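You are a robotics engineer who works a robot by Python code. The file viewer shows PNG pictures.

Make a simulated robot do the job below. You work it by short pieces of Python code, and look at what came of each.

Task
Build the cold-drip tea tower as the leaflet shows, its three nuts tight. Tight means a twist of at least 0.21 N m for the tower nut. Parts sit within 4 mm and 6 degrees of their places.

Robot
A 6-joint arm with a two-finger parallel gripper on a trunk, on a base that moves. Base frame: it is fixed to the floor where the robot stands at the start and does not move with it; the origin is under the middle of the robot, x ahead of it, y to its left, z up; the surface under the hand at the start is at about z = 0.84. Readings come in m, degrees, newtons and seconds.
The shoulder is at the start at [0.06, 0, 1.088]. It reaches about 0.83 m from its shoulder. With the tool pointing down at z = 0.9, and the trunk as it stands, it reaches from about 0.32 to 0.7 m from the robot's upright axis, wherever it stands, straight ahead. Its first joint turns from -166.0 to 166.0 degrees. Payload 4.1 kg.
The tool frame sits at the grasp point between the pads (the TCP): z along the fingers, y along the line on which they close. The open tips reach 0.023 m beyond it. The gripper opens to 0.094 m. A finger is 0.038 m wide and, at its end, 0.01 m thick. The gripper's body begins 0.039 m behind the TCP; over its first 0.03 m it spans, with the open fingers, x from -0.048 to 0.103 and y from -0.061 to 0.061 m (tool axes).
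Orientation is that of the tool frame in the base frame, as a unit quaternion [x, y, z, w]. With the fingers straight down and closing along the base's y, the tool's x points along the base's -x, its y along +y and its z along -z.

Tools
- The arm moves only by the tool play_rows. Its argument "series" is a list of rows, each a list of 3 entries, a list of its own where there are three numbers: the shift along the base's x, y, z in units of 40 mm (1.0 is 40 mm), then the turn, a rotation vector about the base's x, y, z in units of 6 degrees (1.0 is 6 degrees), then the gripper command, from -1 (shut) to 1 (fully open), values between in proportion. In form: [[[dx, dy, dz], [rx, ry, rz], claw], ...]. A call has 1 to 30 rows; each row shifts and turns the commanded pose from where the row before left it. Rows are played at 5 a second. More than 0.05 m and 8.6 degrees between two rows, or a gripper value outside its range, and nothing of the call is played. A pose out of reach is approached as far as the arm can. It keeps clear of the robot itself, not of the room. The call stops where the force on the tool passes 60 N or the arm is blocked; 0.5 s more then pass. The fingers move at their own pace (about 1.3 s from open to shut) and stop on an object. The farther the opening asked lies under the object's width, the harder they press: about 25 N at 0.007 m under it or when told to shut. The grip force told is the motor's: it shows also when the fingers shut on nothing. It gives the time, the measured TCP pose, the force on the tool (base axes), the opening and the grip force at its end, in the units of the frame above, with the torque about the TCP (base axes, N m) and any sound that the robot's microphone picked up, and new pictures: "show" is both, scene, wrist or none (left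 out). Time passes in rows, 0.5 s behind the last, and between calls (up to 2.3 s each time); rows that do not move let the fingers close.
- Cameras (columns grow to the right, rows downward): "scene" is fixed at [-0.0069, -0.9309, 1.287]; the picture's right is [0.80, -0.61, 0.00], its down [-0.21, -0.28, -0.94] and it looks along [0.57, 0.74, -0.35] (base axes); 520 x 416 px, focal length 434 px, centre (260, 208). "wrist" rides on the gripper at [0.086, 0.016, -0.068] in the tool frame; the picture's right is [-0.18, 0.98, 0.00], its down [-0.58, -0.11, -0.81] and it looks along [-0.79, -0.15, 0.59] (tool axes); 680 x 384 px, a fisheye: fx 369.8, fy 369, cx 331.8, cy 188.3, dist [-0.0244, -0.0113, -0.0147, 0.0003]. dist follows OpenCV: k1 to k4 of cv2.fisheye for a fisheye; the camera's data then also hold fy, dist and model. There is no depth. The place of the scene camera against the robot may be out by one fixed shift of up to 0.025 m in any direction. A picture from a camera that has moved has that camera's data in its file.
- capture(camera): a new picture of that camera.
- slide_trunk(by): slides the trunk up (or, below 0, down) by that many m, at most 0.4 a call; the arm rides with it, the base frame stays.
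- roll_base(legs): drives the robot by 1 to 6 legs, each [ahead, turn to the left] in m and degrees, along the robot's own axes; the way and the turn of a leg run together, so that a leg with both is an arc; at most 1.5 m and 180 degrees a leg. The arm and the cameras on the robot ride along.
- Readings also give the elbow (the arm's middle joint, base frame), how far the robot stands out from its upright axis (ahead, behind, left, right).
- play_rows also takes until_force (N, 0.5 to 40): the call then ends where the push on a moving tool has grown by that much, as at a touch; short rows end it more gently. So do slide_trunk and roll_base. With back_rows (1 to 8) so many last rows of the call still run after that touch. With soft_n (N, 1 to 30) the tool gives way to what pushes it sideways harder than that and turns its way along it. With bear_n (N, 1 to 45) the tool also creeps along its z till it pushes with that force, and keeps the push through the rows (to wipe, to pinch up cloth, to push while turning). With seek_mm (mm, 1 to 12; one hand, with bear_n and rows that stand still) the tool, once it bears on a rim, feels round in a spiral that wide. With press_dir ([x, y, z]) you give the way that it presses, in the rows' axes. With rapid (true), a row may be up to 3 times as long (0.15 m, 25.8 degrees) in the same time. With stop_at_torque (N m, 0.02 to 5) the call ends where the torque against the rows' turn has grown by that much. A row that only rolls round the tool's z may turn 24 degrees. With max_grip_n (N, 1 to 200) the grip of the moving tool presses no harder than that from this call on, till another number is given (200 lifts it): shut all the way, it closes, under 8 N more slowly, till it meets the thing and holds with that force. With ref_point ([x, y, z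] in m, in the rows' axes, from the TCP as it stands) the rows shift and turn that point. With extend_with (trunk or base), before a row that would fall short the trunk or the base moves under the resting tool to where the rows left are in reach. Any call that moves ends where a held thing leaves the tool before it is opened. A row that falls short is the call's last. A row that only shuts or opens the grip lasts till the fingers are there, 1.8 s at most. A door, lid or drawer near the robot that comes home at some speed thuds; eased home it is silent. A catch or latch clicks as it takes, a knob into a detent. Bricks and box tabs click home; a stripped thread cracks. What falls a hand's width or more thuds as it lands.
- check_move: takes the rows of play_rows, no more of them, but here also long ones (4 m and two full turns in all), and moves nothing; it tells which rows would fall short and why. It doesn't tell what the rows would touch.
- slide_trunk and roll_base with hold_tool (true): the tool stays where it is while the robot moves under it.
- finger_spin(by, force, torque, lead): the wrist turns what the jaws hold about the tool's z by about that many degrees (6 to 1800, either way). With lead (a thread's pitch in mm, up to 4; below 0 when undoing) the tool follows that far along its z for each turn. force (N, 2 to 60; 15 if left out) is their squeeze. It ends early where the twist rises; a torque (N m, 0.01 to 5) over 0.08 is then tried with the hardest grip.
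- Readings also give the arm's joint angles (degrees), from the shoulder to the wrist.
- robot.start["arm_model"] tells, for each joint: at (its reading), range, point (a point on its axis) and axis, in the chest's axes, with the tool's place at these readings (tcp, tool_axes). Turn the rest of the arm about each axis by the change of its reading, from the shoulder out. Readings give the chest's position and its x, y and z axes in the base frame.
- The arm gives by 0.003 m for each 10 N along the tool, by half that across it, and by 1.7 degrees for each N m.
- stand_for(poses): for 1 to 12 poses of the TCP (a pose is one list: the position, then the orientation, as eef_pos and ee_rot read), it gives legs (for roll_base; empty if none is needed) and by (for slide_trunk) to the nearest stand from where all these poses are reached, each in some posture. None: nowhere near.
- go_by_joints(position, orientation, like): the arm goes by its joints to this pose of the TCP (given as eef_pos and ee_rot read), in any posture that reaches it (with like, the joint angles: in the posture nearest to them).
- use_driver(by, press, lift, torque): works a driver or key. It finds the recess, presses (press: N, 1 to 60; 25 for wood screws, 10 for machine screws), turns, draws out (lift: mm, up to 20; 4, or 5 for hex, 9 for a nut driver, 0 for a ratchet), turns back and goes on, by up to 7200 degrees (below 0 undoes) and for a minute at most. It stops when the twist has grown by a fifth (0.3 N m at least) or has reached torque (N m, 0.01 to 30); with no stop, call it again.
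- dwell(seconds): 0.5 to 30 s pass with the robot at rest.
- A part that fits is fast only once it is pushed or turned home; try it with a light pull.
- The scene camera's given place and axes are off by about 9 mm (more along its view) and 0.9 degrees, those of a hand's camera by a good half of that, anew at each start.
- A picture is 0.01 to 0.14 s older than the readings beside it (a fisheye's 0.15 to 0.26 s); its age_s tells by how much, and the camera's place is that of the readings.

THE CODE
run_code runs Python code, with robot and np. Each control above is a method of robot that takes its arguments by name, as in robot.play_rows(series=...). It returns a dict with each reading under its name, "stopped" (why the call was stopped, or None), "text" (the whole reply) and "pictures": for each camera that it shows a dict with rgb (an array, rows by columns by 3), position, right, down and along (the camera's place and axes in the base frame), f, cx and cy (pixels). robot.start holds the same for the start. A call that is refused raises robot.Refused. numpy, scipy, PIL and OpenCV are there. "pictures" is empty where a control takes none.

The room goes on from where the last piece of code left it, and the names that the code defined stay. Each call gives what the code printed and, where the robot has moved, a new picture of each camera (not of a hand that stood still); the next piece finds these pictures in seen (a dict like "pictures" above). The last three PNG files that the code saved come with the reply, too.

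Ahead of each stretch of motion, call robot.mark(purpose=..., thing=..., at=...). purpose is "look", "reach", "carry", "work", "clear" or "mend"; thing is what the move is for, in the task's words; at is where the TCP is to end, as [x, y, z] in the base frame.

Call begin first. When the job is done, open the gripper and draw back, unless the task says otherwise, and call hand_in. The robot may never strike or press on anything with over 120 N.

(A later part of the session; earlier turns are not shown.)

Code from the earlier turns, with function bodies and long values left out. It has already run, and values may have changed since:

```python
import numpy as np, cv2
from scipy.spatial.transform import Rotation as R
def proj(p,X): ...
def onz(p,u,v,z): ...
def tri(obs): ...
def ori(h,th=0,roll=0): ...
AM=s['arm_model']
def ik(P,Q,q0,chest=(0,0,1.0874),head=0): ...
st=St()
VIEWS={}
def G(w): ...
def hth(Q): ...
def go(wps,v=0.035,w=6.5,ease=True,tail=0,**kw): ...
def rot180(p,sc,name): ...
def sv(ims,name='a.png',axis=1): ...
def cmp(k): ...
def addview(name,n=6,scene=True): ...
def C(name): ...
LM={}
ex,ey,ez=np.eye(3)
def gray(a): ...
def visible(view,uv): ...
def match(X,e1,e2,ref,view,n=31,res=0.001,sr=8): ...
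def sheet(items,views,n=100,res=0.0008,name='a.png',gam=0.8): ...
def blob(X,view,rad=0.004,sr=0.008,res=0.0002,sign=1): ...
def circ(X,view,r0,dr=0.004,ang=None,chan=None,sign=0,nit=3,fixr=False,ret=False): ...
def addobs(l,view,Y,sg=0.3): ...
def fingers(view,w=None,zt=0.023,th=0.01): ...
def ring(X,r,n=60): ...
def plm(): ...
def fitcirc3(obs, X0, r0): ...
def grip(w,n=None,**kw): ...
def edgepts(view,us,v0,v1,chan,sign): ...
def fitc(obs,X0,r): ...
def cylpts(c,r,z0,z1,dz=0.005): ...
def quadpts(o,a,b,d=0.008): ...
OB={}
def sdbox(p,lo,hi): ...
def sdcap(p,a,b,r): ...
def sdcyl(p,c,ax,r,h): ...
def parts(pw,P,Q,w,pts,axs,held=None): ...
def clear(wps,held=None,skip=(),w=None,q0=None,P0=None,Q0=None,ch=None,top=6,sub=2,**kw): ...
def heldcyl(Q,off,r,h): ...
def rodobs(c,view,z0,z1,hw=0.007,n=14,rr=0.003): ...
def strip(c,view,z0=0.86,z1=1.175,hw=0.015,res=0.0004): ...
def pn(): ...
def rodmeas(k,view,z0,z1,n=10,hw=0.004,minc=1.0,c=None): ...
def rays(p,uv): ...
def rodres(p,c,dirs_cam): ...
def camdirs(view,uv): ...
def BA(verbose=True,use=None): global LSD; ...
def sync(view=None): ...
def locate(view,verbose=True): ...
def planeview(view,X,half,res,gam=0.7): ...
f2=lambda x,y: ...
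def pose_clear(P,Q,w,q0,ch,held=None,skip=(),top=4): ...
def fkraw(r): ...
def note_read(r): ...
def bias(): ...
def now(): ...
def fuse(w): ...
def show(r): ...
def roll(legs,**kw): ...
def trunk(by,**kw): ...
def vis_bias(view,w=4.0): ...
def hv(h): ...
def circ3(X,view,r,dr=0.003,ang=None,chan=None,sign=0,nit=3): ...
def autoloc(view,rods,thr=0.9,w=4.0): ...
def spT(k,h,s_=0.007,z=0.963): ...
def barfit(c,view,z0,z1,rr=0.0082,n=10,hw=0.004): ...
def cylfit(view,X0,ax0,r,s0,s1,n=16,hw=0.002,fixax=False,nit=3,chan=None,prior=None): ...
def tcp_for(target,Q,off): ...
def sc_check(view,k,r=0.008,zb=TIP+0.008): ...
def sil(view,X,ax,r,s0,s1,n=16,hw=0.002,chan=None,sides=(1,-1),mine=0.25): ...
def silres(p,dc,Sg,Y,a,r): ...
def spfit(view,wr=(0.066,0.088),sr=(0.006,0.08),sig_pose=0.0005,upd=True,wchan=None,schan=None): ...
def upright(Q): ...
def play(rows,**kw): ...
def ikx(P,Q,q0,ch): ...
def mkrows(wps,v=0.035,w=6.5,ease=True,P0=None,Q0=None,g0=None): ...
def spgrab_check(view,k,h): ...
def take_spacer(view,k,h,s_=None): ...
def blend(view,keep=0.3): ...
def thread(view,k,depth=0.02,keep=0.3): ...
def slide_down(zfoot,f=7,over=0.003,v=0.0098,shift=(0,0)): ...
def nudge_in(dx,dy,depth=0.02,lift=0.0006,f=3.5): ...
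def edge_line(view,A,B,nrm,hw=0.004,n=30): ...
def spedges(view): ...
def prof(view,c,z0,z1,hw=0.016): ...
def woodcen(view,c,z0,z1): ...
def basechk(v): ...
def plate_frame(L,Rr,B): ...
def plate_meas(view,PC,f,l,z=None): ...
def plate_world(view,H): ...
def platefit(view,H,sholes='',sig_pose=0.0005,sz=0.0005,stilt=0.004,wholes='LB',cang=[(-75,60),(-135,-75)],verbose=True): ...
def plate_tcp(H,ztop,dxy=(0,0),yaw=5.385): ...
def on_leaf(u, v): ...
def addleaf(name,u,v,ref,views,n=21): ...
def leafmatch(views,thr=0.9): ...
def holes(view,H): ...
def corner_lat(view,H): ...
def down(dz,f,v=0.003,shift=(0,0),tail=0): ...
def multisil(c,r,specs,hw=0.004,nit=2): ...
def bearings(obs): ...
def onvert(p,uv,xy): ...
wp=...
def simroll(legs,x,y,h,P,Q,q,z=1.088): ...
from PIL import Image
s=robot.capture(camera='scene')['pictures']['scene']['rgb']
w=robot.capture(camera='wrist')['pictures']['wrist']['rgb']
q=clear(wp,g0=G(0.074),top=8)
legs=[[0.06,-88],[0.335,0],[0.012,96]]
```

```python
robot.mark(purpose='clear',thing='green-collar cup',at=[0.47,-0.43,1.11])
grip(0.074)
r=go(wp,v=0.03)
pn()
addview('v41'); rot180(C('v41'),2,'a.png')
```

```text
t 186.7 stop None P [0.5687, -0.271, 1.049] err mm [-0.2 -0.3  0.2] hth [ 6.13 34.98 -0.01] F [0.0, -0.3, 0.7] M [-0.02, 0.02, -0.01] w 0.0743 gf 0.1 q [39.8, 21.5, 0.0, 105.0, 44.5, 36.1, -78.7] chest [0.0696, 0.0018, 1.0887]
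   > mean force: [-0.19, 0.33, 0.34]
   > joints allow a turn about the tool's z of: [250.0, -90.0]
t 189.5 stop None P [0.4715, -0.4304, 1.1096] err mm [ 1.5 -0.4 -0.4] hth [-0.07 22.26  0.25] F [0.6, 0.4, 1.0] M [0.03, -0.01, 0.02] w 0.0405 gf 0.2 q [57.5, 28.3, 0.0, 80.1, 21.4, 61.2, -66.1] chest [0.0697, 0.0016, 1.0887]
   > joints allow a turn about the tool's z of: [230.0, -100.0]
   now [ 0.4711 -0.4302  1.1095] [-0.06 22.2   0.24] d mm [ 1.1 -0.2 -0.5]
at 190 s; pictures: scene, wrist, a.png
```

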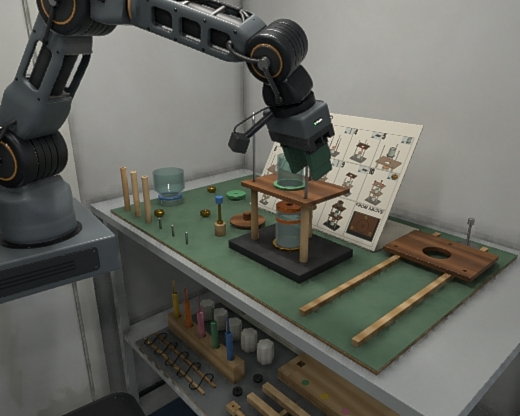

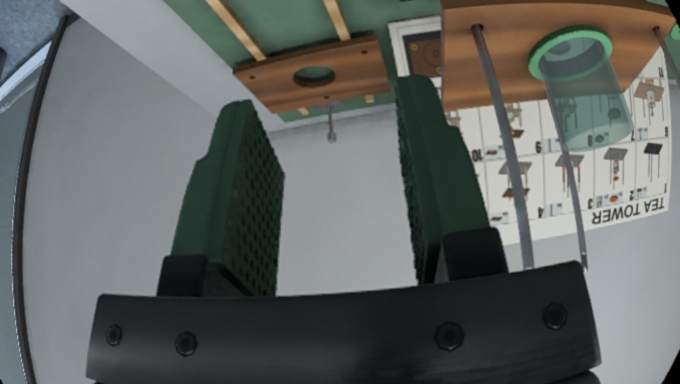

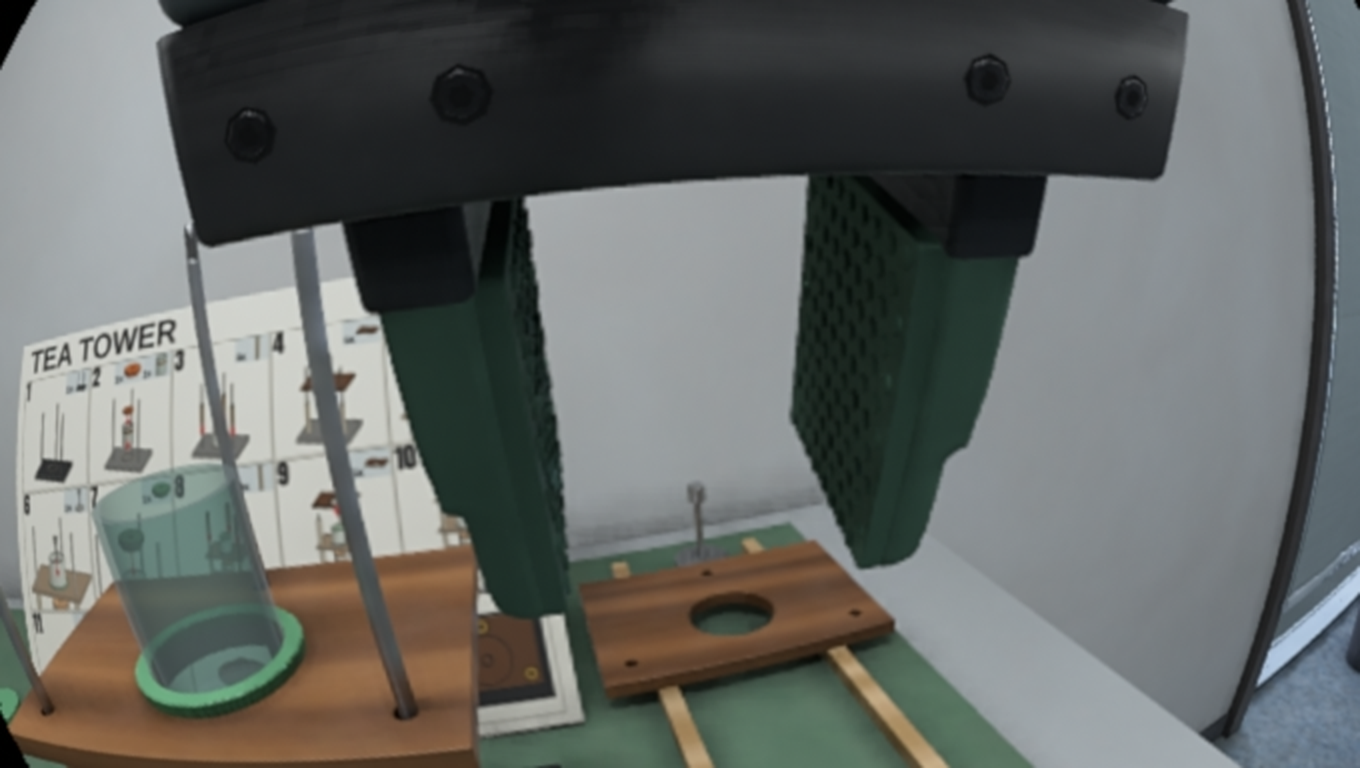

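```python
autoloc('v41',[('R',1.02,1.12),('B',1.08,1.13)])
robot.mark(purpose='reach',thing='strainer',at=[0.905,-0.489,0.935])
r=roll(legs,hold_tool=True)
print(r['text'])
```

```text
R v41 10 off [-1.5 -1.5 -1.6 -1.6 -1.5 -1.7 -1.6 -1.6 -1.8 -1.7] w 5.7
B v41 10 off [-1.3 -2.1 -1.2 -1.2 -1.2 -1.2 -1.2 -1.2 -1.3 -1.2] w 5.7
v41 n 24 2 P [ 0.4712 -0.4281  1.1095] [-0.14 22.25  0.14] e [0.  1.9 0. ] [-0.1  -0.04 -0.09] sd [0.4 0.2 0.4] cost 14.4 vs cmd [ 1.2  1.9 -0.5]
   bias [ 0.1 -1.3 -1.1]
t 193.7 stop stopped in leg 1: the robot was blocked (the scanner: something stands in the base's way); the commanded pose is now the measured one P [0.4711, -0.4293, 1.1106] err mm [1.1 0.7 0.6] hth [-0.25 22.01 -0.07] F [0.3, 1.0, 0.0] M [-0.02, 0.05, 0.02] w 0.0405 gf 0.0 q [47.9, 25.8, 0.0, 83.8, 21.4, 59.7, -66.3] chest [0.0758, -0.0005, 1.088]
   > stops so far: 1
   > stopped in leg 1: the robot was blocked (the scanner: something stands in the base's way); the commanded pose is now the measured one
[0.0753, -0.0053, -9.1] [0.489, 0.263, 0.27, 0.425] (array([ 0.0758, -0.0005,  1.088 ]), np.float64(-9.340807296796346))
t: 193.7
eef_pos: [0.4711, -0.4293, 1.1106]
ee_rot: [0.002, 0.982, -0.001, 0.191]
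ft_force: [0.3, 1.0, 0.0]
moment: [-0.02, 0.05, 0.02]
gripper_width: 0.0405
grip_force: 0.0
joint angles: [47.9, 25.8, 0.0, 83.8, 21.4, 59.7, -66.3]
elbow: [0.2285, -0.1506, 1.3565]
trunk travel left (down, up): [-0.518, 0.072]
robot x, y, heading: [0.0753, -0.0053, -9.1]
stands out: [0.489, 0.263, 0.27, 0.425]
chest position: [0.0758, -0.0005, 1.088]
chest axes: [[0.9867, -0.1623, 0.0], [0.1623, 0.9867, 0.0], [0.0, 0.0, 1.0]]
stops so far: 1
stopped in leg 1: the robot was blocked (the scanner: something stands in the base's way); the commanded pose is now the measured one
at 194 s; pictures: scene, wrist
```

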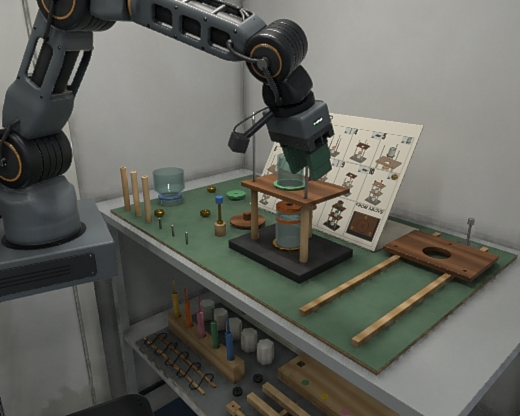

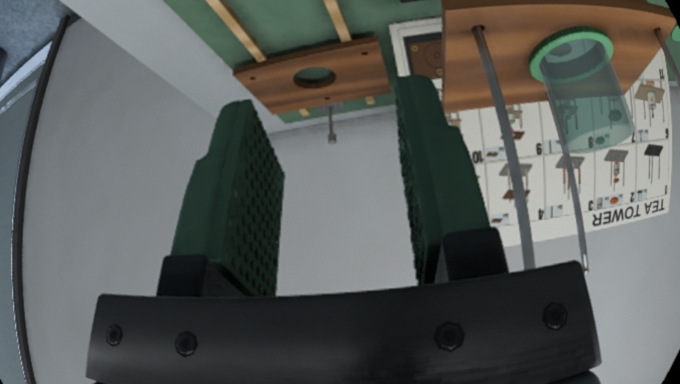

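```python
for k,w in VIEWS.items():
    print(k,np.round(w['P'],2),hth(w['Q'])[:2],end=' | ')
print(robot.start.keys())
print(robot.start.get('text'))
```

```text
v0 [ 0.34 -0.24  1.16] [0. 0.] | v1 [ 0.43 -0.13  1.16] [-0.24  7.8 ] | v2 [ 0.55 -0.05  1.13] [-0.24 14.95] | v3 [0.5  0.04 1.  ] [75.12 25.11] | g_carafe [0.52 0.09 0.91] [75.01 25.06] | v4 [ 0.49 -0.28  0.98] [ 7.15 24.87] | v5 [ 0.57 -0.27  0.95] [ 7.15 24.87] | v6 [ 0.57 -0.27  0.94] [ 7.15 24.87] | v7 [ 0.57 -0.27  0.94] [ 7.15 25.  ] | v8 [0.68 0.22 0.99] [14.64 21.97] | v9 [0.77 0.25 0.89] [15.17 24.92] | g_olid [0.77 0.25 0.89] [15.17 24.92] | v10 [ 0.57 -0.27  1.  ] [ 7.85 25.11] | v11 [ 0.57 -0.27  0.99] [ 7.85 25.11] | v12 [ 0.39 -0.14  0.97] [65.19 55.1 ] | g_sp6 [ 0.41 -0.1   0.96] [65.05 54.95] | v13 [ 0.54 -0.35  1.28] [10.26 55.24] | v14 [ 0.54 -0.35  1.27] [10.26 54.2 ] | v15 [ 0.54 -0.35  1.25] [10.26 54.36] | v16 [ 0.53 -0.35  1.01] [10.31 54.21] | v17 [ 0.53 -0.35  0.99] [10.31 54.36] | v18 [ 0.41 -0.04  0.96] [69.78 54.83] | g_sp5 [ 0.41 -0.04  0.96] [69.78 54.83] | v19 [ 0.52 -0.2   1.27] [ 9.7  54.98] | v20 [ 0.52 -0.2   0.98] [ 9.9  54.85] | v21 [0.4  0.02 0.96] [80.05 54.98] | g_sp4 [0.4  0.02 0.96] [80.05 54.98] | v22 [ 0.63 -0.26  1.27] [-80.02  55.2 ] | v23 [ 0.63 -0.26  1.27] [-79.84  55.13] | v24 [ 0.63 -0.26  1.27] [-79.95  55.4 ] | v25 [ 0.63 -0.26  1.27] [-79.92  55.48] | v26 [ 0.63 -0.26  1.25] [-79.88  55.41] | v27 [ 0.63 -0.26  1.25] [-79.65  54.17] | v28 [ 0.63 -0.26  1.18] [-79.96  54.96] | v29 [ 0.63 -0.26  0.98] [-79.84  55.32] | v30 [ 0.51 -0.52  0.92] [95.11  0.09] | v31 [ 0.51 -0.52  0.88] [95.11 -0.08] | g_pl1 [ 0.51 -0.52  0.88] [95.11 -0.08] | v32 [ 0.51 -0.52  0.91] [95.11 -0.08] | v33 [ 0.53 -0.28  1.18] [95.11 -0.08] | v34 [ 0.53 -0.27  1.17] [95.11 -0.08] | v35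 [ 0.53 -0.28  1.16] [95.11  0.08] | v36 [ 0.53 -0.27  1.14] [95.11 -0.01] | v37 [ 0.53 -0.27  1.01] [95.27 -0.65] | v38 [0.78 0.14 0.94] [12.09 35.03] | g_cup [0.85 0.16 0.91] [12.06 35.02] | v39 [ 0.57 -0.27  1.07] [ 6.13 35.09] | v40 [ 0.57 -0.27  1.05] [ 6.13 35.09] | v41 [ 0.47 -0.43  1.11] [-0.07 22.26] | dict_keys(['stopped', 'text', 't', 'eef_pos', 'ee_rot', 'ft_force', 'moment', 'gripper_width', 'grip_force', 'joint angles', 'elbow', 'trunk travel left (down, up)', 'robot x, y, heading', 'stands out', 'chest position', 'chest axes', 'pictures', 'arm_model'])
t: 0.0
eef_pos: [0.3441, -0.2397, 1.1575]
ee_rot: [0.0, 1.0, 0.0, 0.0]
ft_force: [0.5, 0.0, -0.1]
moment: [0.02, -0.02, -0.01]
gripper_width: 0.0938
grip_force: 0.1
joint angles: [40.2, 0.6, 0.0, 106.5, 0.0, 73.0, -40.2]
elbow: [0.0911, -0.0274, 1.3992]
trunk travel left (down, up): [-0.518, 0.072]
robot x, y, heading: [0.003, 0.0025, 0.1]
stands out: [0.396, 0.255, 0.27, 0.301]
chest position: [0.0004, -0.0001, 1.0874]
chest axes: [[1.0, 0.0, 0.0], [0.0, 1.0, 0.0], [0.0, 0.0, 1.0]]
at 194 s; pictures: none, as the robot has not moved
```

```python
def big(v,g=0.6,sc=2):
    im=np.array(Image.fromarray(VIEWS[v]['rgb'][::-1,::-1]).resize((680*sc,384*sc),Image.LANCZOS)); return (255*(im/255.)**g).astype(np.uint8)
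sv([big('v0'),big('v30')],'a.png',0); sv([big('v34'),big('v21')],'b.png',0); sv([big('v22'),big('v3')],'c.png',0)
```

```text
at 194 s; pictures: a.png, b.png, c.png
```

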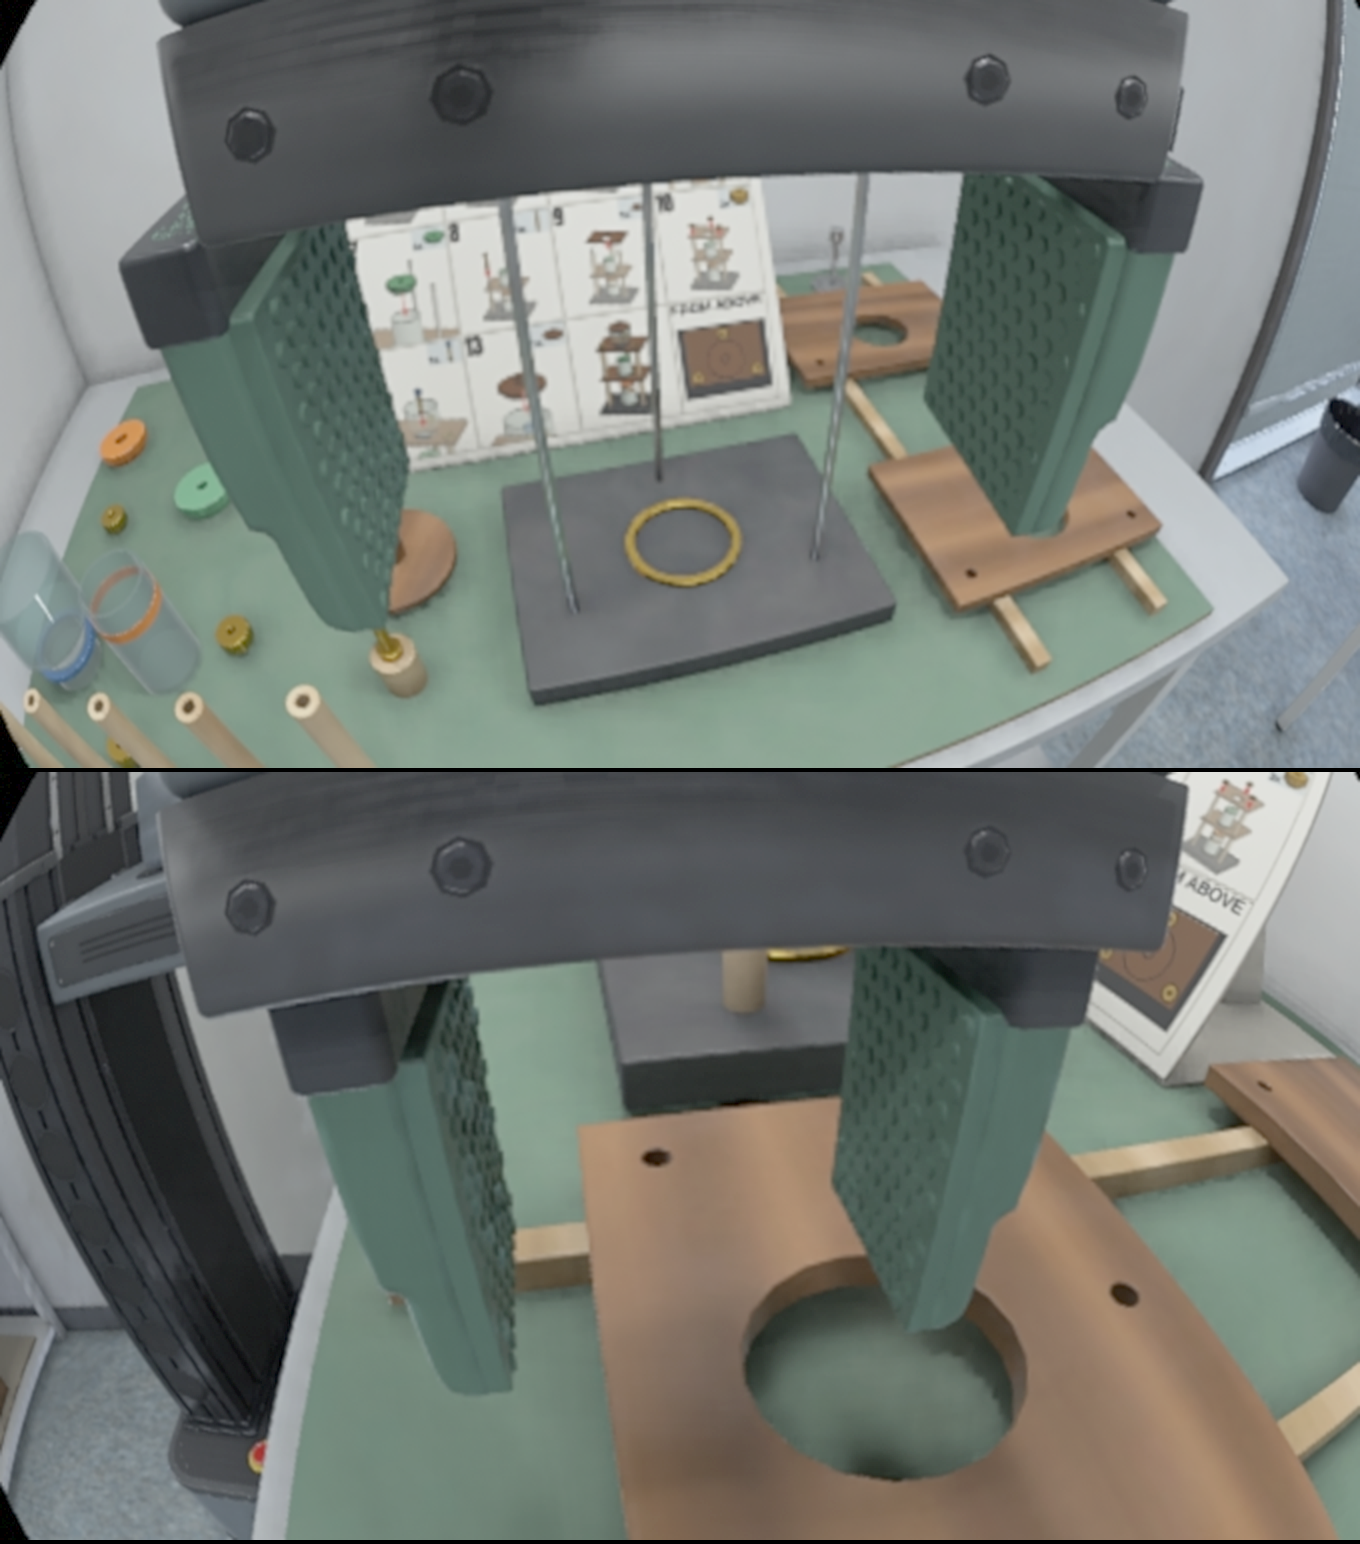

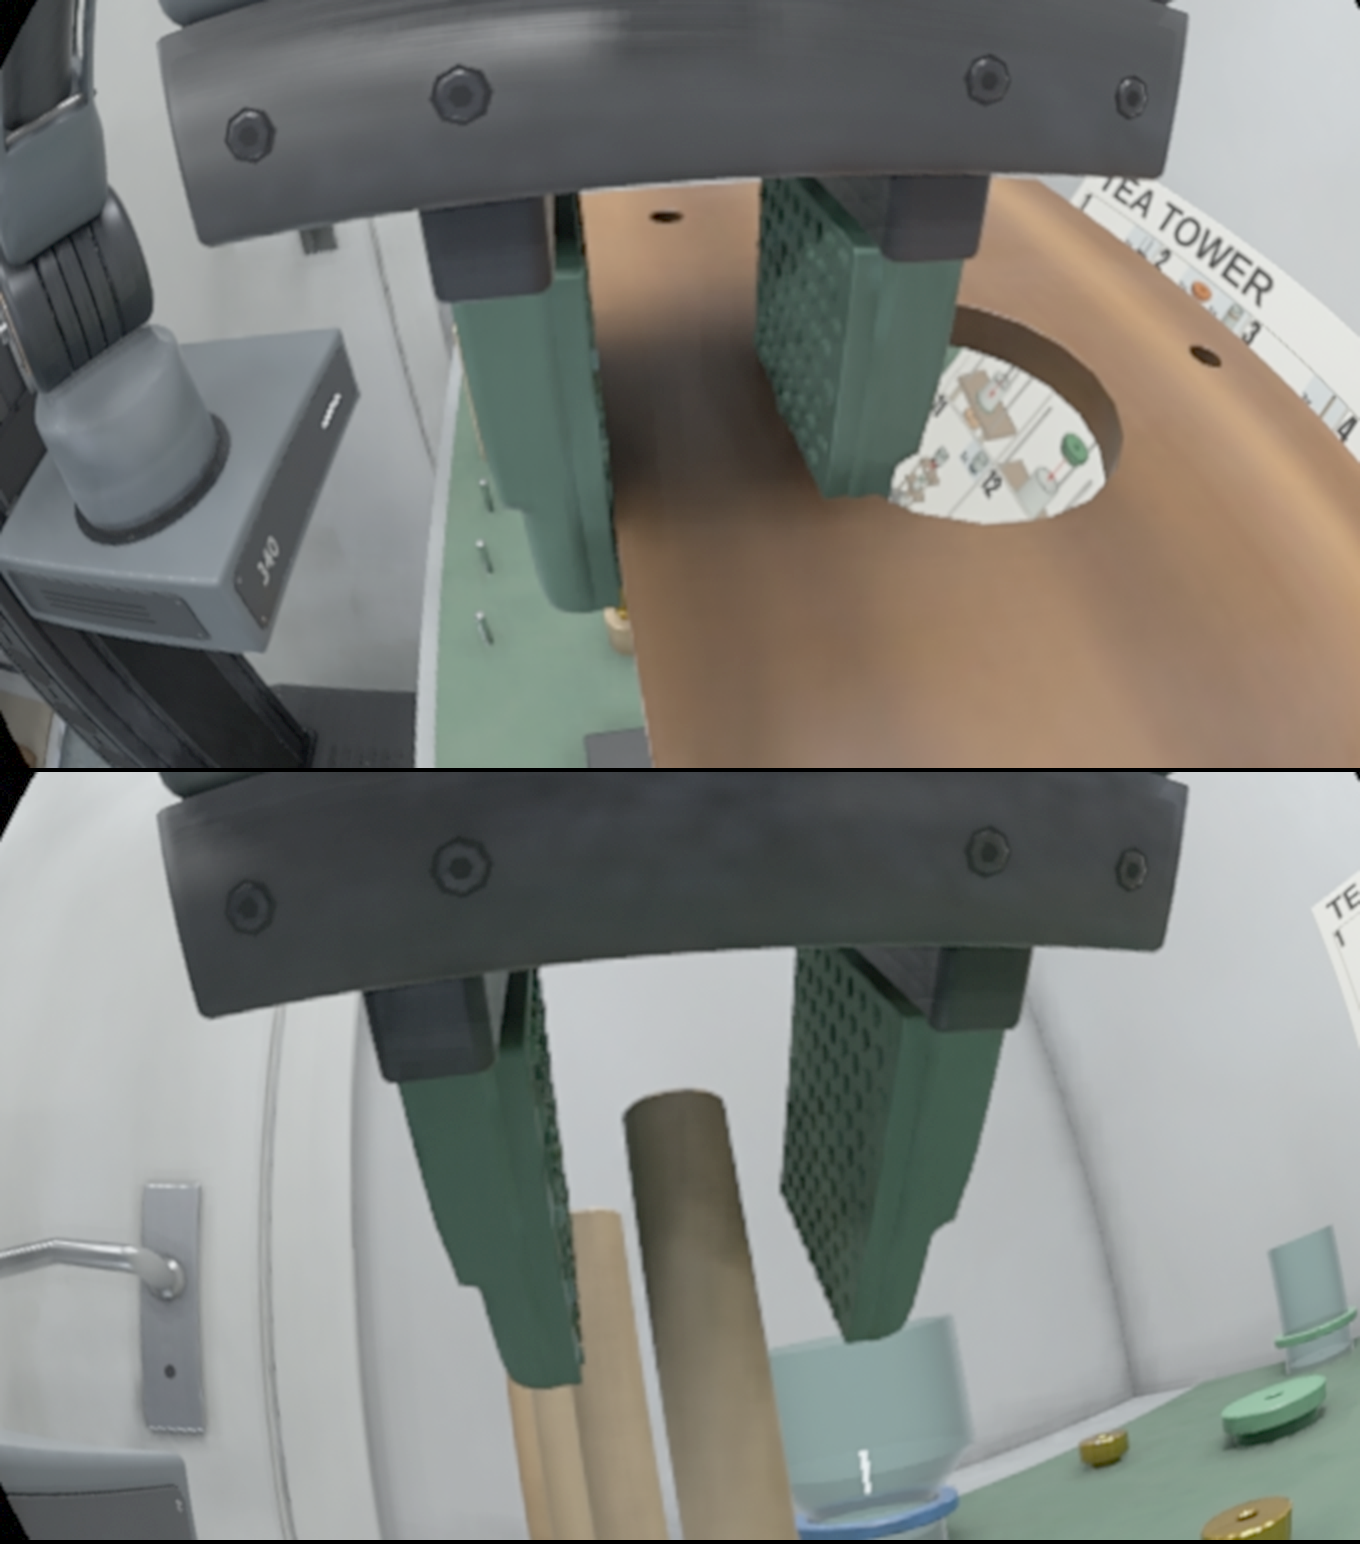

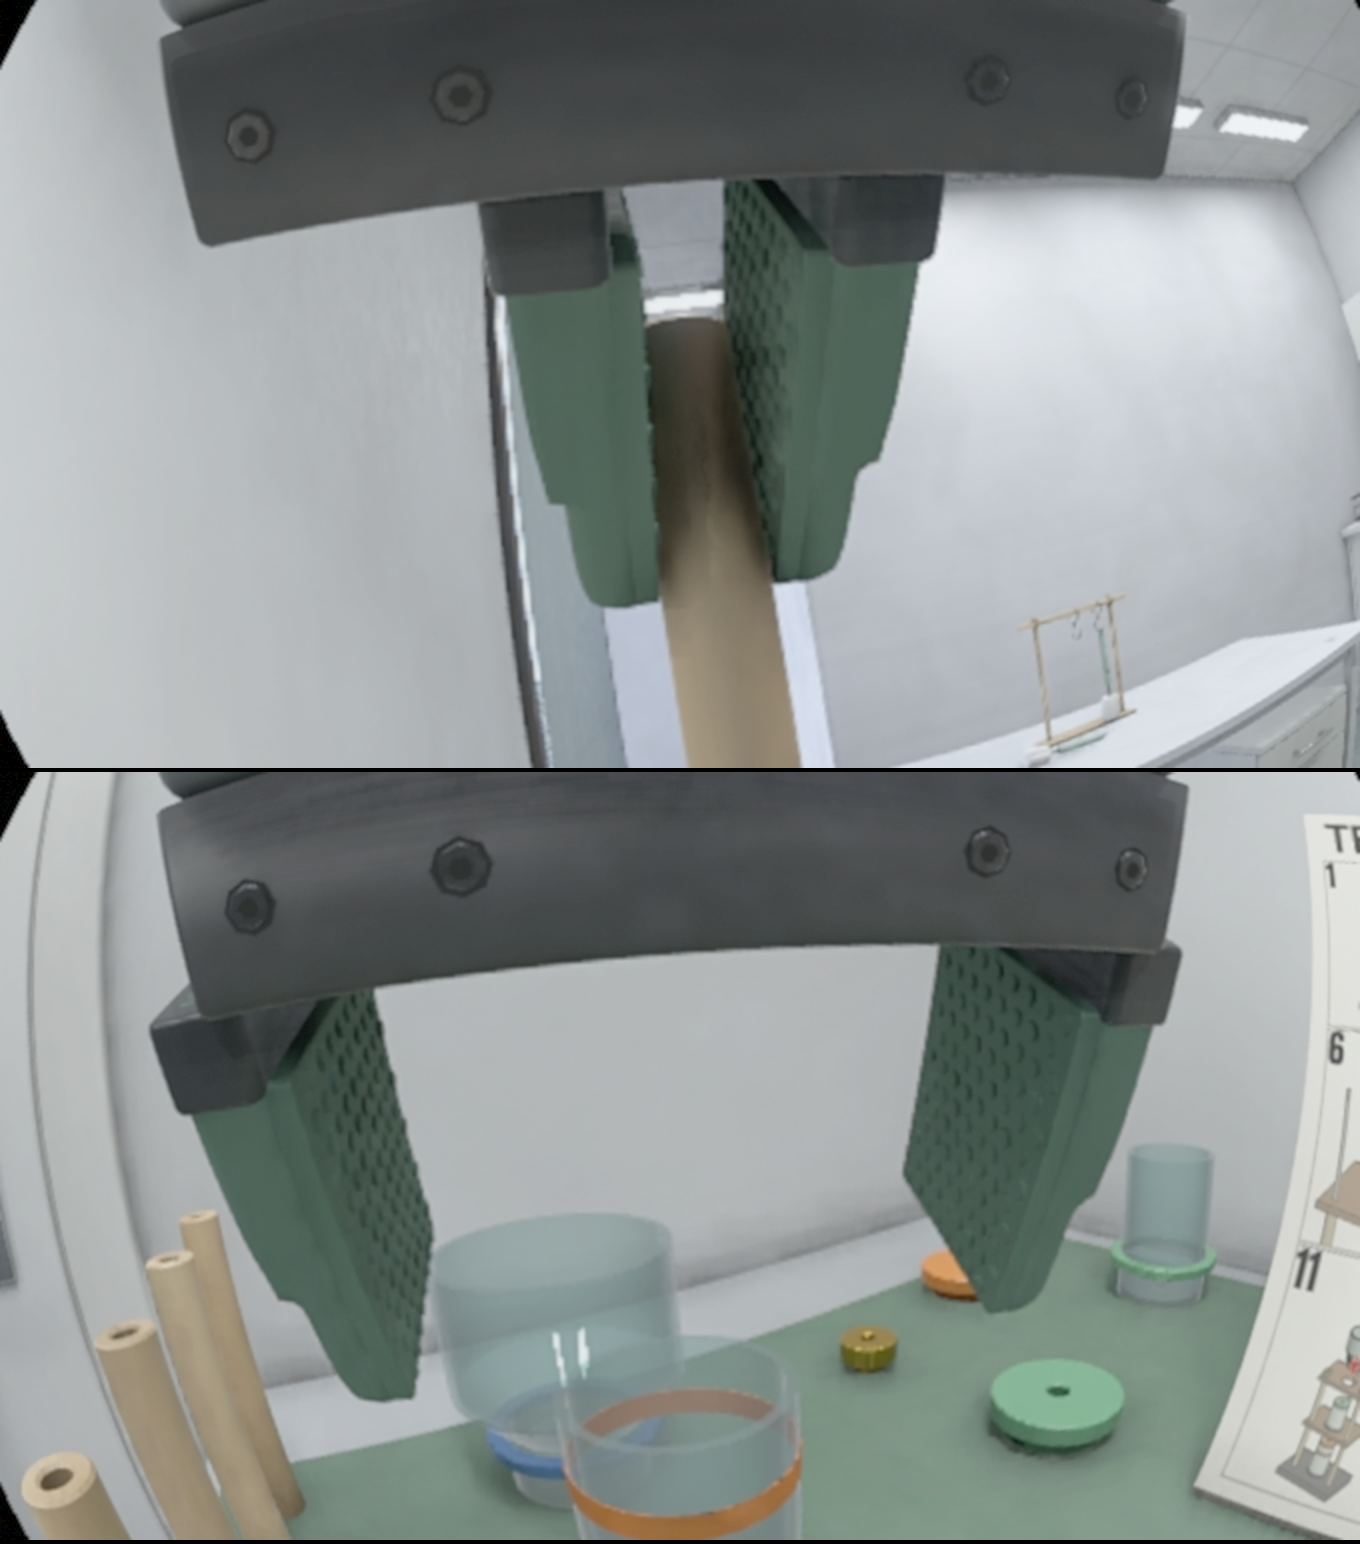

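```python
print('tripod foot',onz(C('v0'),*f2(1282,727),0.0), 'bin',onz(C('v0'),*f2(1325,508),0.0))
for u,v in [(58,563),(130,562),(0,590),(0,720),(30,640),(100,562)]: print(u,v,onz(C('v30'),*f2(u,v),0.0))
def floormap(v,z=0.0,cx=-0.2,cy=-0.3,half=1.1,res=0.004):
    p=C(v); n=int(2*half/res); a=(np.arange(n)-(n-1)/2)*res; A,B=np.meshgrid(a,a); P=np.array([cx,cy,z])-A[...,None]*ey-B[...,None]*ex
    uv=proj(p,P).astype(np.float32); im=cv2.remap(p['rgb'],uv[...,0],uv[...,1],cv2.INTER_LINEAR); D=(P-p['position'])@p['along']; im[D<0.05]=0
    im=np.ascontiguousarray((255*(im/255.)**0.6).astype(np.uint8))
    for x in np.arange(-1.2,1,0.2):
        for y in np.arange(-1.4,1,0.2):
            cv2.circle(im,(int(n/2-(y-cy)/res),int(n/2-(x-cx)/res)),1 if abs(x)+abs(y)>1e-6 else 4,(255,0,0),-1)
    cv2.putText(im,v,(2,12),0,0.5,(255,255,0),1); return im
sv([floormap('v30'),floormap('v31'),floormap('v34')],'a.png'); sv([floormap('v0'),floormap('v37'),floormap('S')],'b.png')
def cr2(v,box,sc=4,g=0.6):
    im=VIEWS[v]['rgb'][::-1,::-1]; x0,y0,x1,y1=box; im=np.array(Image.fromarray(im[y0:y1,x0:x1]).resize(((x1-x0)*sc,(y1-y0)*sc),Image.BICUBIC)); return (255*(im/255.)**g).astype(np.uint8)
sv([cr2(v,(0,180,170,384)) for v in('v30','v31')],'c.png')
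```

```text
tripod foot [ 0.4356 -1.5491  0.    ] bin [ 0.947  -2.2834  0.    ]
58 563 [-0.9167  0.2179  0.    ]
130 562 [-0.6496  0.2444  0.    ]
0 590 [-1.1347  0.0983  0.    ]
0 720 [-0.9275 -0.2675  0.    ]
30 640 [-0.8963 -0.0208  0.    ]
100 562 [-0.7537  0.2362  0.    ]
at 194 s; pictures: a.png, b.png, c.png
```

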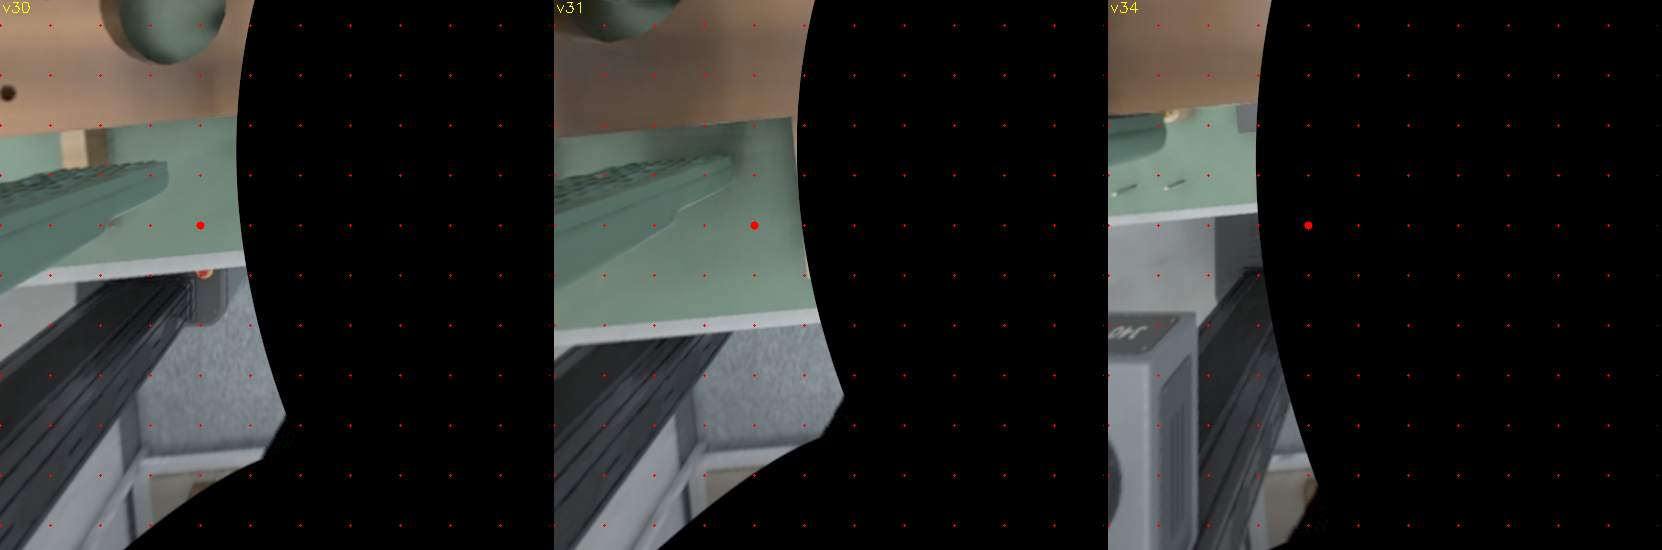

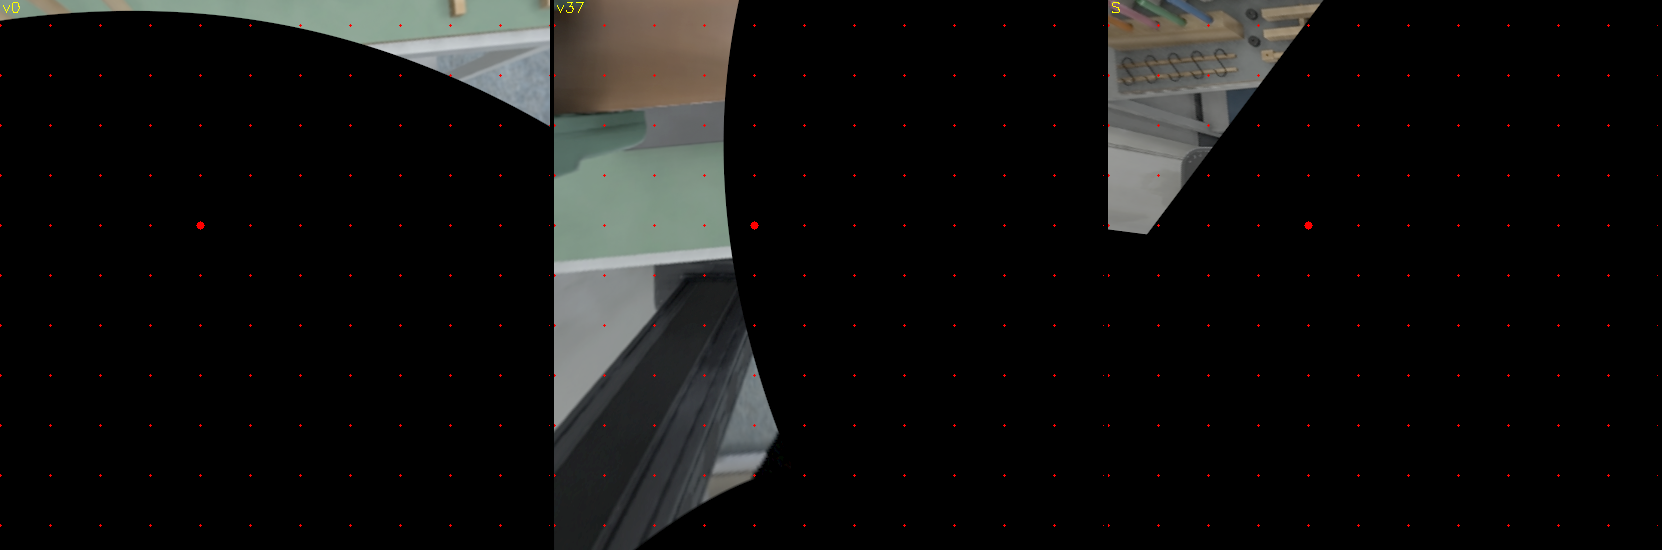

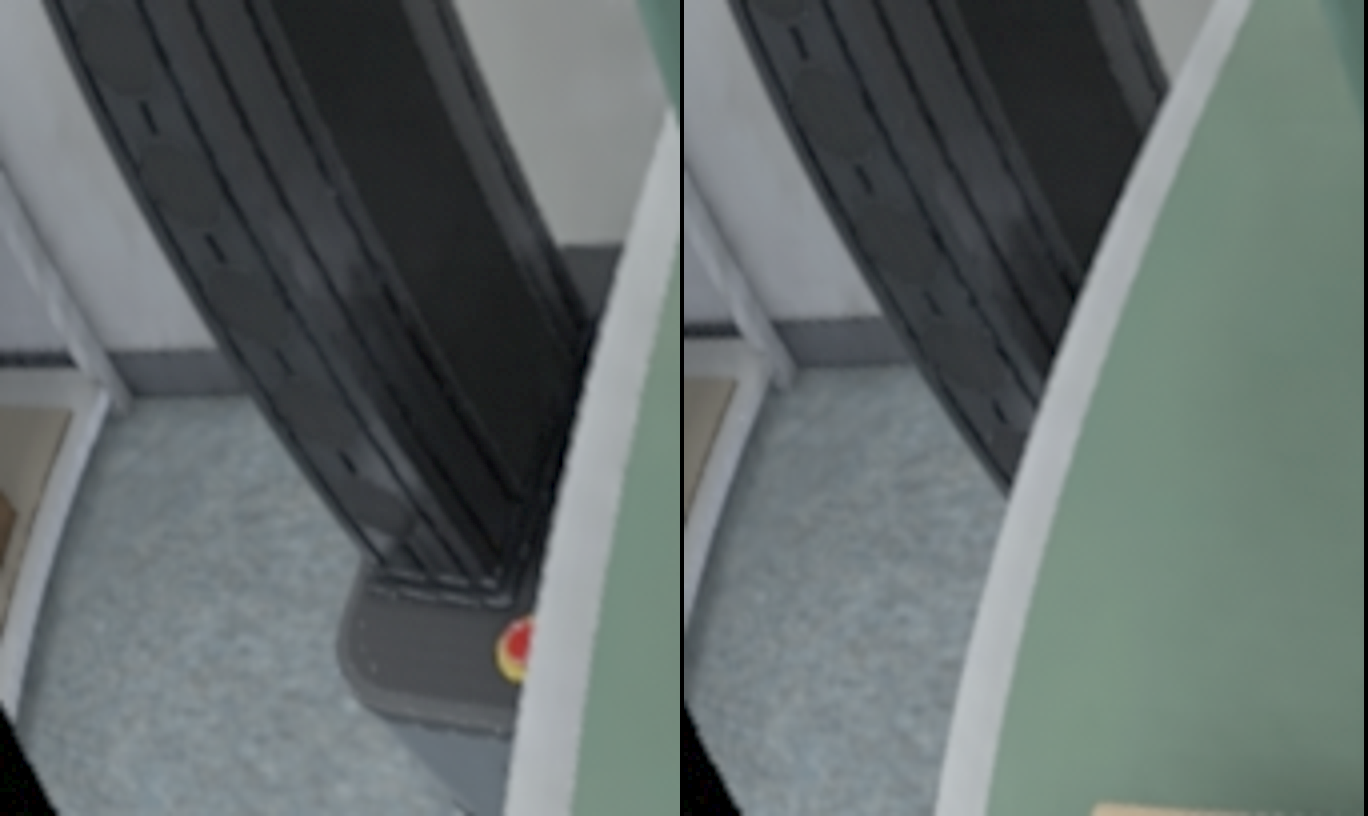

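```python
wn=np.array([-np.sin(np.radians(5.35)),np.cos(np.radians(5.35))]); wp0=np.array([0.174,0.347])
def basepath(legs,x,y,h,n=12):
    out=[]
    for li,(d,t) in enumerate(legs):
        for i in range(n):
            h+=t/n/2; x+=d/n*np.cos(np.radians(h)); y+=d/n*np.sin(np.radians(h)); h+=t/n/2; out.append((li,x,y,h))
    return out
def basesim(legs,x,y,h,P=None,Q=None,q=None,z=1.088,n=12):
    res={}
    for li,x,y,h in basepath(legs,x,y,h,n):
        Rm=R.from_euler('z',h,degrees=True).as_matrix()[:2,:2]; cs=np.array([[.255,.27],[-.263,.27],[-.263,-.27],[.255,-.27]])@Rm.T+[x,y]
        wall=((wp0-cs)@wn).min(); legd=[]
        for L in ([0.35,0.26],[0.385,0.26],[0.35,0.30],[0.437,-0.667]):
            l=(np.array(L)-[x,y])@Rm; legd.append(np.hypot(max(abs(l[0])-0.26,0),max(abs(l[1])-0.27,0)))
        pl=np.array([[.177,.105],[.177,-.105],[-.255,.105],[-.255,-.105]])@Rm.T+[x,y]; edge=(0.341-0.085*pl[:,1]-pl[:,0]).min()
        d=res.setdefault(li,dict(wall=9,leg=9,edge=9,e=0,q3=[999,-999],q0=[999,-999],q4=[999,-999])); d['wall']=min(d['wall'],round(wall,3)); d['leg']=min(d['leg'],round(min(legd),3)); d['edge']=min(d['edge'],round(edge,3)); d['end']=np.round([x,y,h],3)
        if P is not None:
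            q,e=ik(P,Q,q,np.array([x,y,z]),h); d['e']=max(d['e'],e)
            for k,j in(('q3',3),('q0',0),('q4',5)): d[k]=[min(d[k][0],q[j]),max(d[k][1],q[j])]
    for li,d in res.items(): print(legs[li],{k:(np.round(v,3).tolist()) for k,v in d.items()})
    return q
P,Q=now(); q=np.array(st.r['joint angles'])
print('the stopped leg'); basesim([[0.0063,-9.3]],0.0697,0.0004,0)
print(AM['range'])
for legs in ([[-0.038,22],[-0.20,19],[0.17,-99],[0.27,0],[0.027,76]],[[-0.03,21],[-0.22,16.5],[0.17,-96],[0.27,0],[0.027,76]]):
    print(); basesim(legs,0.0758,-0.0005,-9.3,P,Q,q)
```

```text
the stopped leg
[0.0063, -9.3] {'wall': 0.009, 'leg': 0.006, 'edge': 0.067, 'e': 0, 'q3': [999, -999], 'q0': [999, -999], 'q4': [999, -999], 'end': [0.076, -0.0, -9.3]}
[[-164.0, 164.0], [-84.0, 118.0], [0.0, 0.0], [2.0, 147.0], [-164.0, 164.0], [-115.0, 115.0], [-172.0, 172.0]]

[-0.038, 22] {'wall': 0.014, 'leg': 0.01, 'edge': 0.072, 'e': 0, 'q3': [71.6, 82.8], 'q0': [49.6, 67.7], 'q4': [60.0, 63.1], 'end': [0.038, -0.002, 12.7]}
[-0.2, 19] {'wall': 0.023, 'leg': 0.124, 'edge': 0.127, 'e': 3.49, 'q3': [12.8, 68.9], 'q0': [67.7, 69.2], 'q4': [63.5, 82.3], 'end': [-0.146, -0.077, 31.7]}
[0.17, -99] {'wall': 0.029, 'leg': 0.162, 'edge': 0.179, 'e': 0, 'q3': [31.9, 94.0], 'q0': [-34.2, 61.8], 'q4': [49.4, 74.2], 'end': [-0.004, -0.123, -67.3]}
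[0.27, 0] {'wall': 0.141, 'leg': 0.142, 'edge': 0.117, 'e': 0, 'q3': [98.5, 130.7], 'q0': [-66.9, -35.9], 'q4': [39.9, 47.8], 'end': [0.1, -0.372, -67.3]}
[0.027, 76] {'wall': 0.34, 'leg': 0.052, 'edge': 0.056, 'e': 0, 'q3': [131.9, 139.1], 'q0': [-60.4, 22.3], 'q4': [40.1, 42.8], 'end': [0.122, -0.384, 8.7]}

[-0.03, 21] {'wall': 0.014, 'leg': 0.009, 'edge': 0.072, 'e': 0, 'q3': [73.3, 82.9], 'q0': [49.6, 67.4], 'q4': [60.0, 62.7], 'end': [0.046, -0.001, 11.7]}
[-0.22, 16.5] {'wall': 0.029, 'leg': 0.114, 'edge': 0.122, 'e': 10.27, 'q3': [12.8, 70.5], 'q0': [64.9, 67.0], 'q4': [63.1, 82.5], 'end': [-0.16, -0.076, 28.2]}
[0.17, -96] {'wall': 0.029, 'leg': 0.175, 'edge': 0.194, 'e': 0, 'q3': [20.9, 91.4], 'q0': [-36.2, 57.6], 'q4': [49.8, 79.0], 'end': [-0.018, -0.127, -67.8]}
[0.27, 0] {'wall': 0.146, 'leg': 0.142, 'edge': 0.136, 'e': 0, 'q3': [95.9, 127.7], 'q0': [-68.5, -37.9], 'q4': [39.7, 48.1], 'end': [0.084, -0.377, -67.8]}
[0.027, 76] {'wall': 0.344, 'leg': 0.059, 'edge': 0.073, 'e': 0, 'q3': [129.0, 136.8], 'q0': [-62.0, 19.5], 'q4': [39.8, 41.7], 'end': [0.106, -0.39, 8.2]}
at 194 s; pictures: none, as the robot has not moved
```

```python
def ride(legs,x,y,h,P,Q,q,z=1.088):
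    Rz=lambda a:R.from_euler('z',a,degrees=True)
    rel=Rz(-h).apply(P-[x,y,0]); Qr=Rz(-h)*Q
    for i,(li,x,y,h) in enumerate(basepath(legs,x,y,h,4)):
        P=Rz(h).apply(rel)+[x,y,0]; Q=Rz(h)*Qr; pose_clear(P,Q,0.04,q,(np.array([x,y,z]),h),top=2)
    return x,y,h,P,Q
P,Q=now(); q=np.array(st.r['joint angles'])
A=[[-0.036,21]]; B=[[-0.235,18.5],[0.07,-30]]; Cc=[[0.12,-68],[0.265,0],[0.03,76]]
q=basesim(A,0.0758,-0.0005,-9.3,P,Q,q); _,x,y,h=basepath(A,0.0758,-0.0005,-9.3)[-1]
basesim(B,x,y,h); x,y,h,P,Q=ride(B,x,y,h,P,Q,q)
basesim(Cc,x,y,h,P,Q,q)
```

```text
[-0.036, 21] {'wall': 0.014, 'leg': 0.01, 'edge': 0.072, 'e': 0, 'q3': [72.2, 82.8], 'q0': [49.5, 66.9], 'q4': [60.0, 62.9], 'end': [0.04, -0.001, 11.7]}
[-0.235, 18.5] {'wall': 0.028, 'leg': 0.121, 'edge': 0.129, 'e': 0, 'q3': [999, -999], 'q0': [999, -999], 'q4': [999, -999], 'end': [-0.179, -0.085, 30.2]}
[0.07, -30] {'wall': 0.048, 'leg': 0.21, 'edge': 0.273, 'e': 0, 'q3': [999, -999], 'q0': [999, -999], 'q4': [999, -999], 'end': [-0.112, -0.067, 0.2]}
[ 0.447 -0.407  1.111] [ 4.44 22.06] [ 66.9  33.2   0.   72.2  20.2  62.9 -62.4] 0.0 wrist [ 0.38 -0.41  1.27] [(71, 'body', 'rodR'), (72, 'fing', 'rodR')]
[ 0.422 -0.387  1.111] [ 9.07 22.06] [ 66.9  33.2   0.   72.2  20.2  62.9 -62.4] 0.0 wrist [ 0.36 -0.4   1.27] [(93, 'body', 'rodR'), (96, 'fing', 'rodR')]
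[ 0.395 -0.37   1.111] [13.69 22.06] [ 66.9  33.2   0.   72.2  20.2  62.9 -62.4] 0.0 wrist [ 0.33 -0.39  1.27] [(116, 'body', 'rodR'), (120, 'fing', 'rodR')]
[ 0.366 -0.354  1.111] [18.32 22.06] [ 66.9  33.2   0.   72.2  20.2  62.9 -62.4] 0.0 wrist [ 0.3  -0.37  1.27] [(138, 'body', 'rodR'), (141, 'fing', 'rodR')]
[ 0.342 -0.415  1.111] [10.82 22.06] [ 66.9  33.2   0.   72.2  20.2  62.9 -62.4] 0.0 wrist [ 0.28 -0.43  1.27] [(177, 'body', 'rodR'), (180, 'fing', 'rodR')]
[ 0.31  -0.472  1.111] [ 3.32 22.06] [ 66.9  33.2   0.   72.2  20.2  62.9 -62.4] 0.0 wrist [ 0.24 -0.48  1.27] [(221, 'fing', 'shelf1'), (222, 'body', 'rodR')]
[ 0.271 -0.525  1.111] [-4.18 22.06] [ 66.9  33.2   0.   72.2  20.2  62.9 -62.4] 0.0 wrist [ 0.2  -0.52  1.27] [(271, 'fing', 'shelf1'), (279, 'body', 'rodR')]
[ 0.225 -0.572  1.111] [-11.68  22.06] [ 66.9  33.2   0.   72.2  20.2  62.9 -62.4] 0.0 wrist [ 0.16 -0.56  1.27] [(330, 'fing', 'shelf1'), (341, 'fing', 'rodR')]
[0.12, -68] {'wall': 0.031, 'leg': 0.176, 'edge': 0.194, 'e': 0, 'q3': [75.4, 106.9], 'q0': [-0.4, 61.9], 'q4': [53.2, 62.0], 'end': [-0.018, -0.13, -67.8]}
[0.265, 0] {'wall': 0.148, 'leg': 0.144, 'edge': 0.137, 'e': 20.06, 'q3': [111.6, 147.0], 'q0': [-1.6, -0.4], 'q4': [51.2, 64.0], 'end': [0.082, -0.375, -67.8]}
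[0.03, 76] {'wall': 0.343, 'leg': 0.059, 'edge': 0.073, 'e': 21.83, 'q3': [146.4, 147.0], 'q0': [7.4, 100.0], 'q4': [65.4, 69.0], 'end': [0.107, -0.389, 8.2]}
at 194 s; pictures: none, as the robot has not moved
```

```python
P,Q=now(); q=np.array(st.r['joint angles'])
A=[[-0.05,21]]; B=[[-0.11,8.5]]; Cc=[[-0.12,9.5],[0.2,-97],[0.255,0],[0.032,76]]
q=basesim(A,0.0758,-0.0005,-9.3,P,Q,q); _,x,y,h=basepath(A,0.0758,-0.0005,-9.3)[-1]
basesim(B,x,y,h); x,y,h,P,Q=ride(B,x,y,h,P,Q,q)
basesim(Cc,x,y,h,P,Q,q)
```

```text
[-0.05, 21] {'wall': 0.014, 'leg': 0.012, 'edge': 0.073, 'e': 0, 'q3': [69.5, 82.6], 'q0': [49.4, 65.7], 'q4': [60.0, 63.5], 'end': [0.026, -0.002, 11.7]}
[-0.11, 8.5] {'wall': 0.027, 'leg': 0.122, 'edge': 0.134, 'e': 0, 'q3': [999, -999], 'q0': [999, -999], 'q4': [999, -999], 'end': [-0.08, -0.032, 20.2]}
[ 0.46  -0.419  1.111] [ 1.94 22.06] [ 65.7  34.9   0.   69.5  19.7  63.5 -60.8] 0.0 wrist [ 0.39 -0.42  1.27] [(64, 'body', 'rodR'), (64, 'fing', 'rodR')]
[ 0.448 -0.408  1.111] [ 4.07 22.06] [ 65.7  34.9   0.   69.5  19.7  63.5 -60.8] 0.0 wrist [ 0.38 -0.41  1.27] [(70, 'body', 'rodR'), (71, 'fing', 'rodR')]
[ 0.436 -0.398  1.111] [ 6.19 22.06] [ 65.7  34.9   0.   69.5  19.7  63.5 -60.8] 0.0 wrist [ 0.37 -0.41  1.27] [(79, 'body', 'rodR'), (82, 'fing', 'rodR')]
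[ 0.424 -0.389  1.111] [ 8.32 22.06] [ 65.7  34.9   0.   69.5  19.7  63.5 -60.8] 0.0 wrist [ 0.36 -0.4   1.27] [(91, 'body', 'rodR'), (94, 'fing', 'rodR')]
[-0.12, 9.5] {'wall': 0.027, 'leg': 0.256, 'edge': 0.233, 'e': 0, 'q3': [42.4, 67.8], 'q0': [64.7, 65.5], 'q4': [63.8, 71.0], 'end': [-0.188, -0.082, 29.7]}
[0.2, -97] {'wall': 0.033, 'leg': 0.189, 'edge': 0.201, 'e': 0, 'q3': [51.3, 105.7], 'q0': [-37.5, 57.6], 'q4': [47.9, 67.6], 'end': [-0.021, -0.139, -67.3]}
[0.255, 0] {'wall': 0.155, 'leg': 0.148, 'edge': 0.14, 'e': 0, 'q3': [109.3, 134.4], 'q0': [-74.3, -39.4], 'q4': [40.5, 46.6], 'end': [0.078, -0.375, -67.3]}
[0.032, 76] {'wall': 0.342, 'leg': 0.061, 'edge': 0.077, 'e': 0, 'q3': [135.6, 144.0], 'q0': [-68.1, 14.1], 'q4': [40.9, 45.3], 'end': [0.104, -0.389, 8.7]}
at 194 s; pictures: none, as the robot has not moved
```

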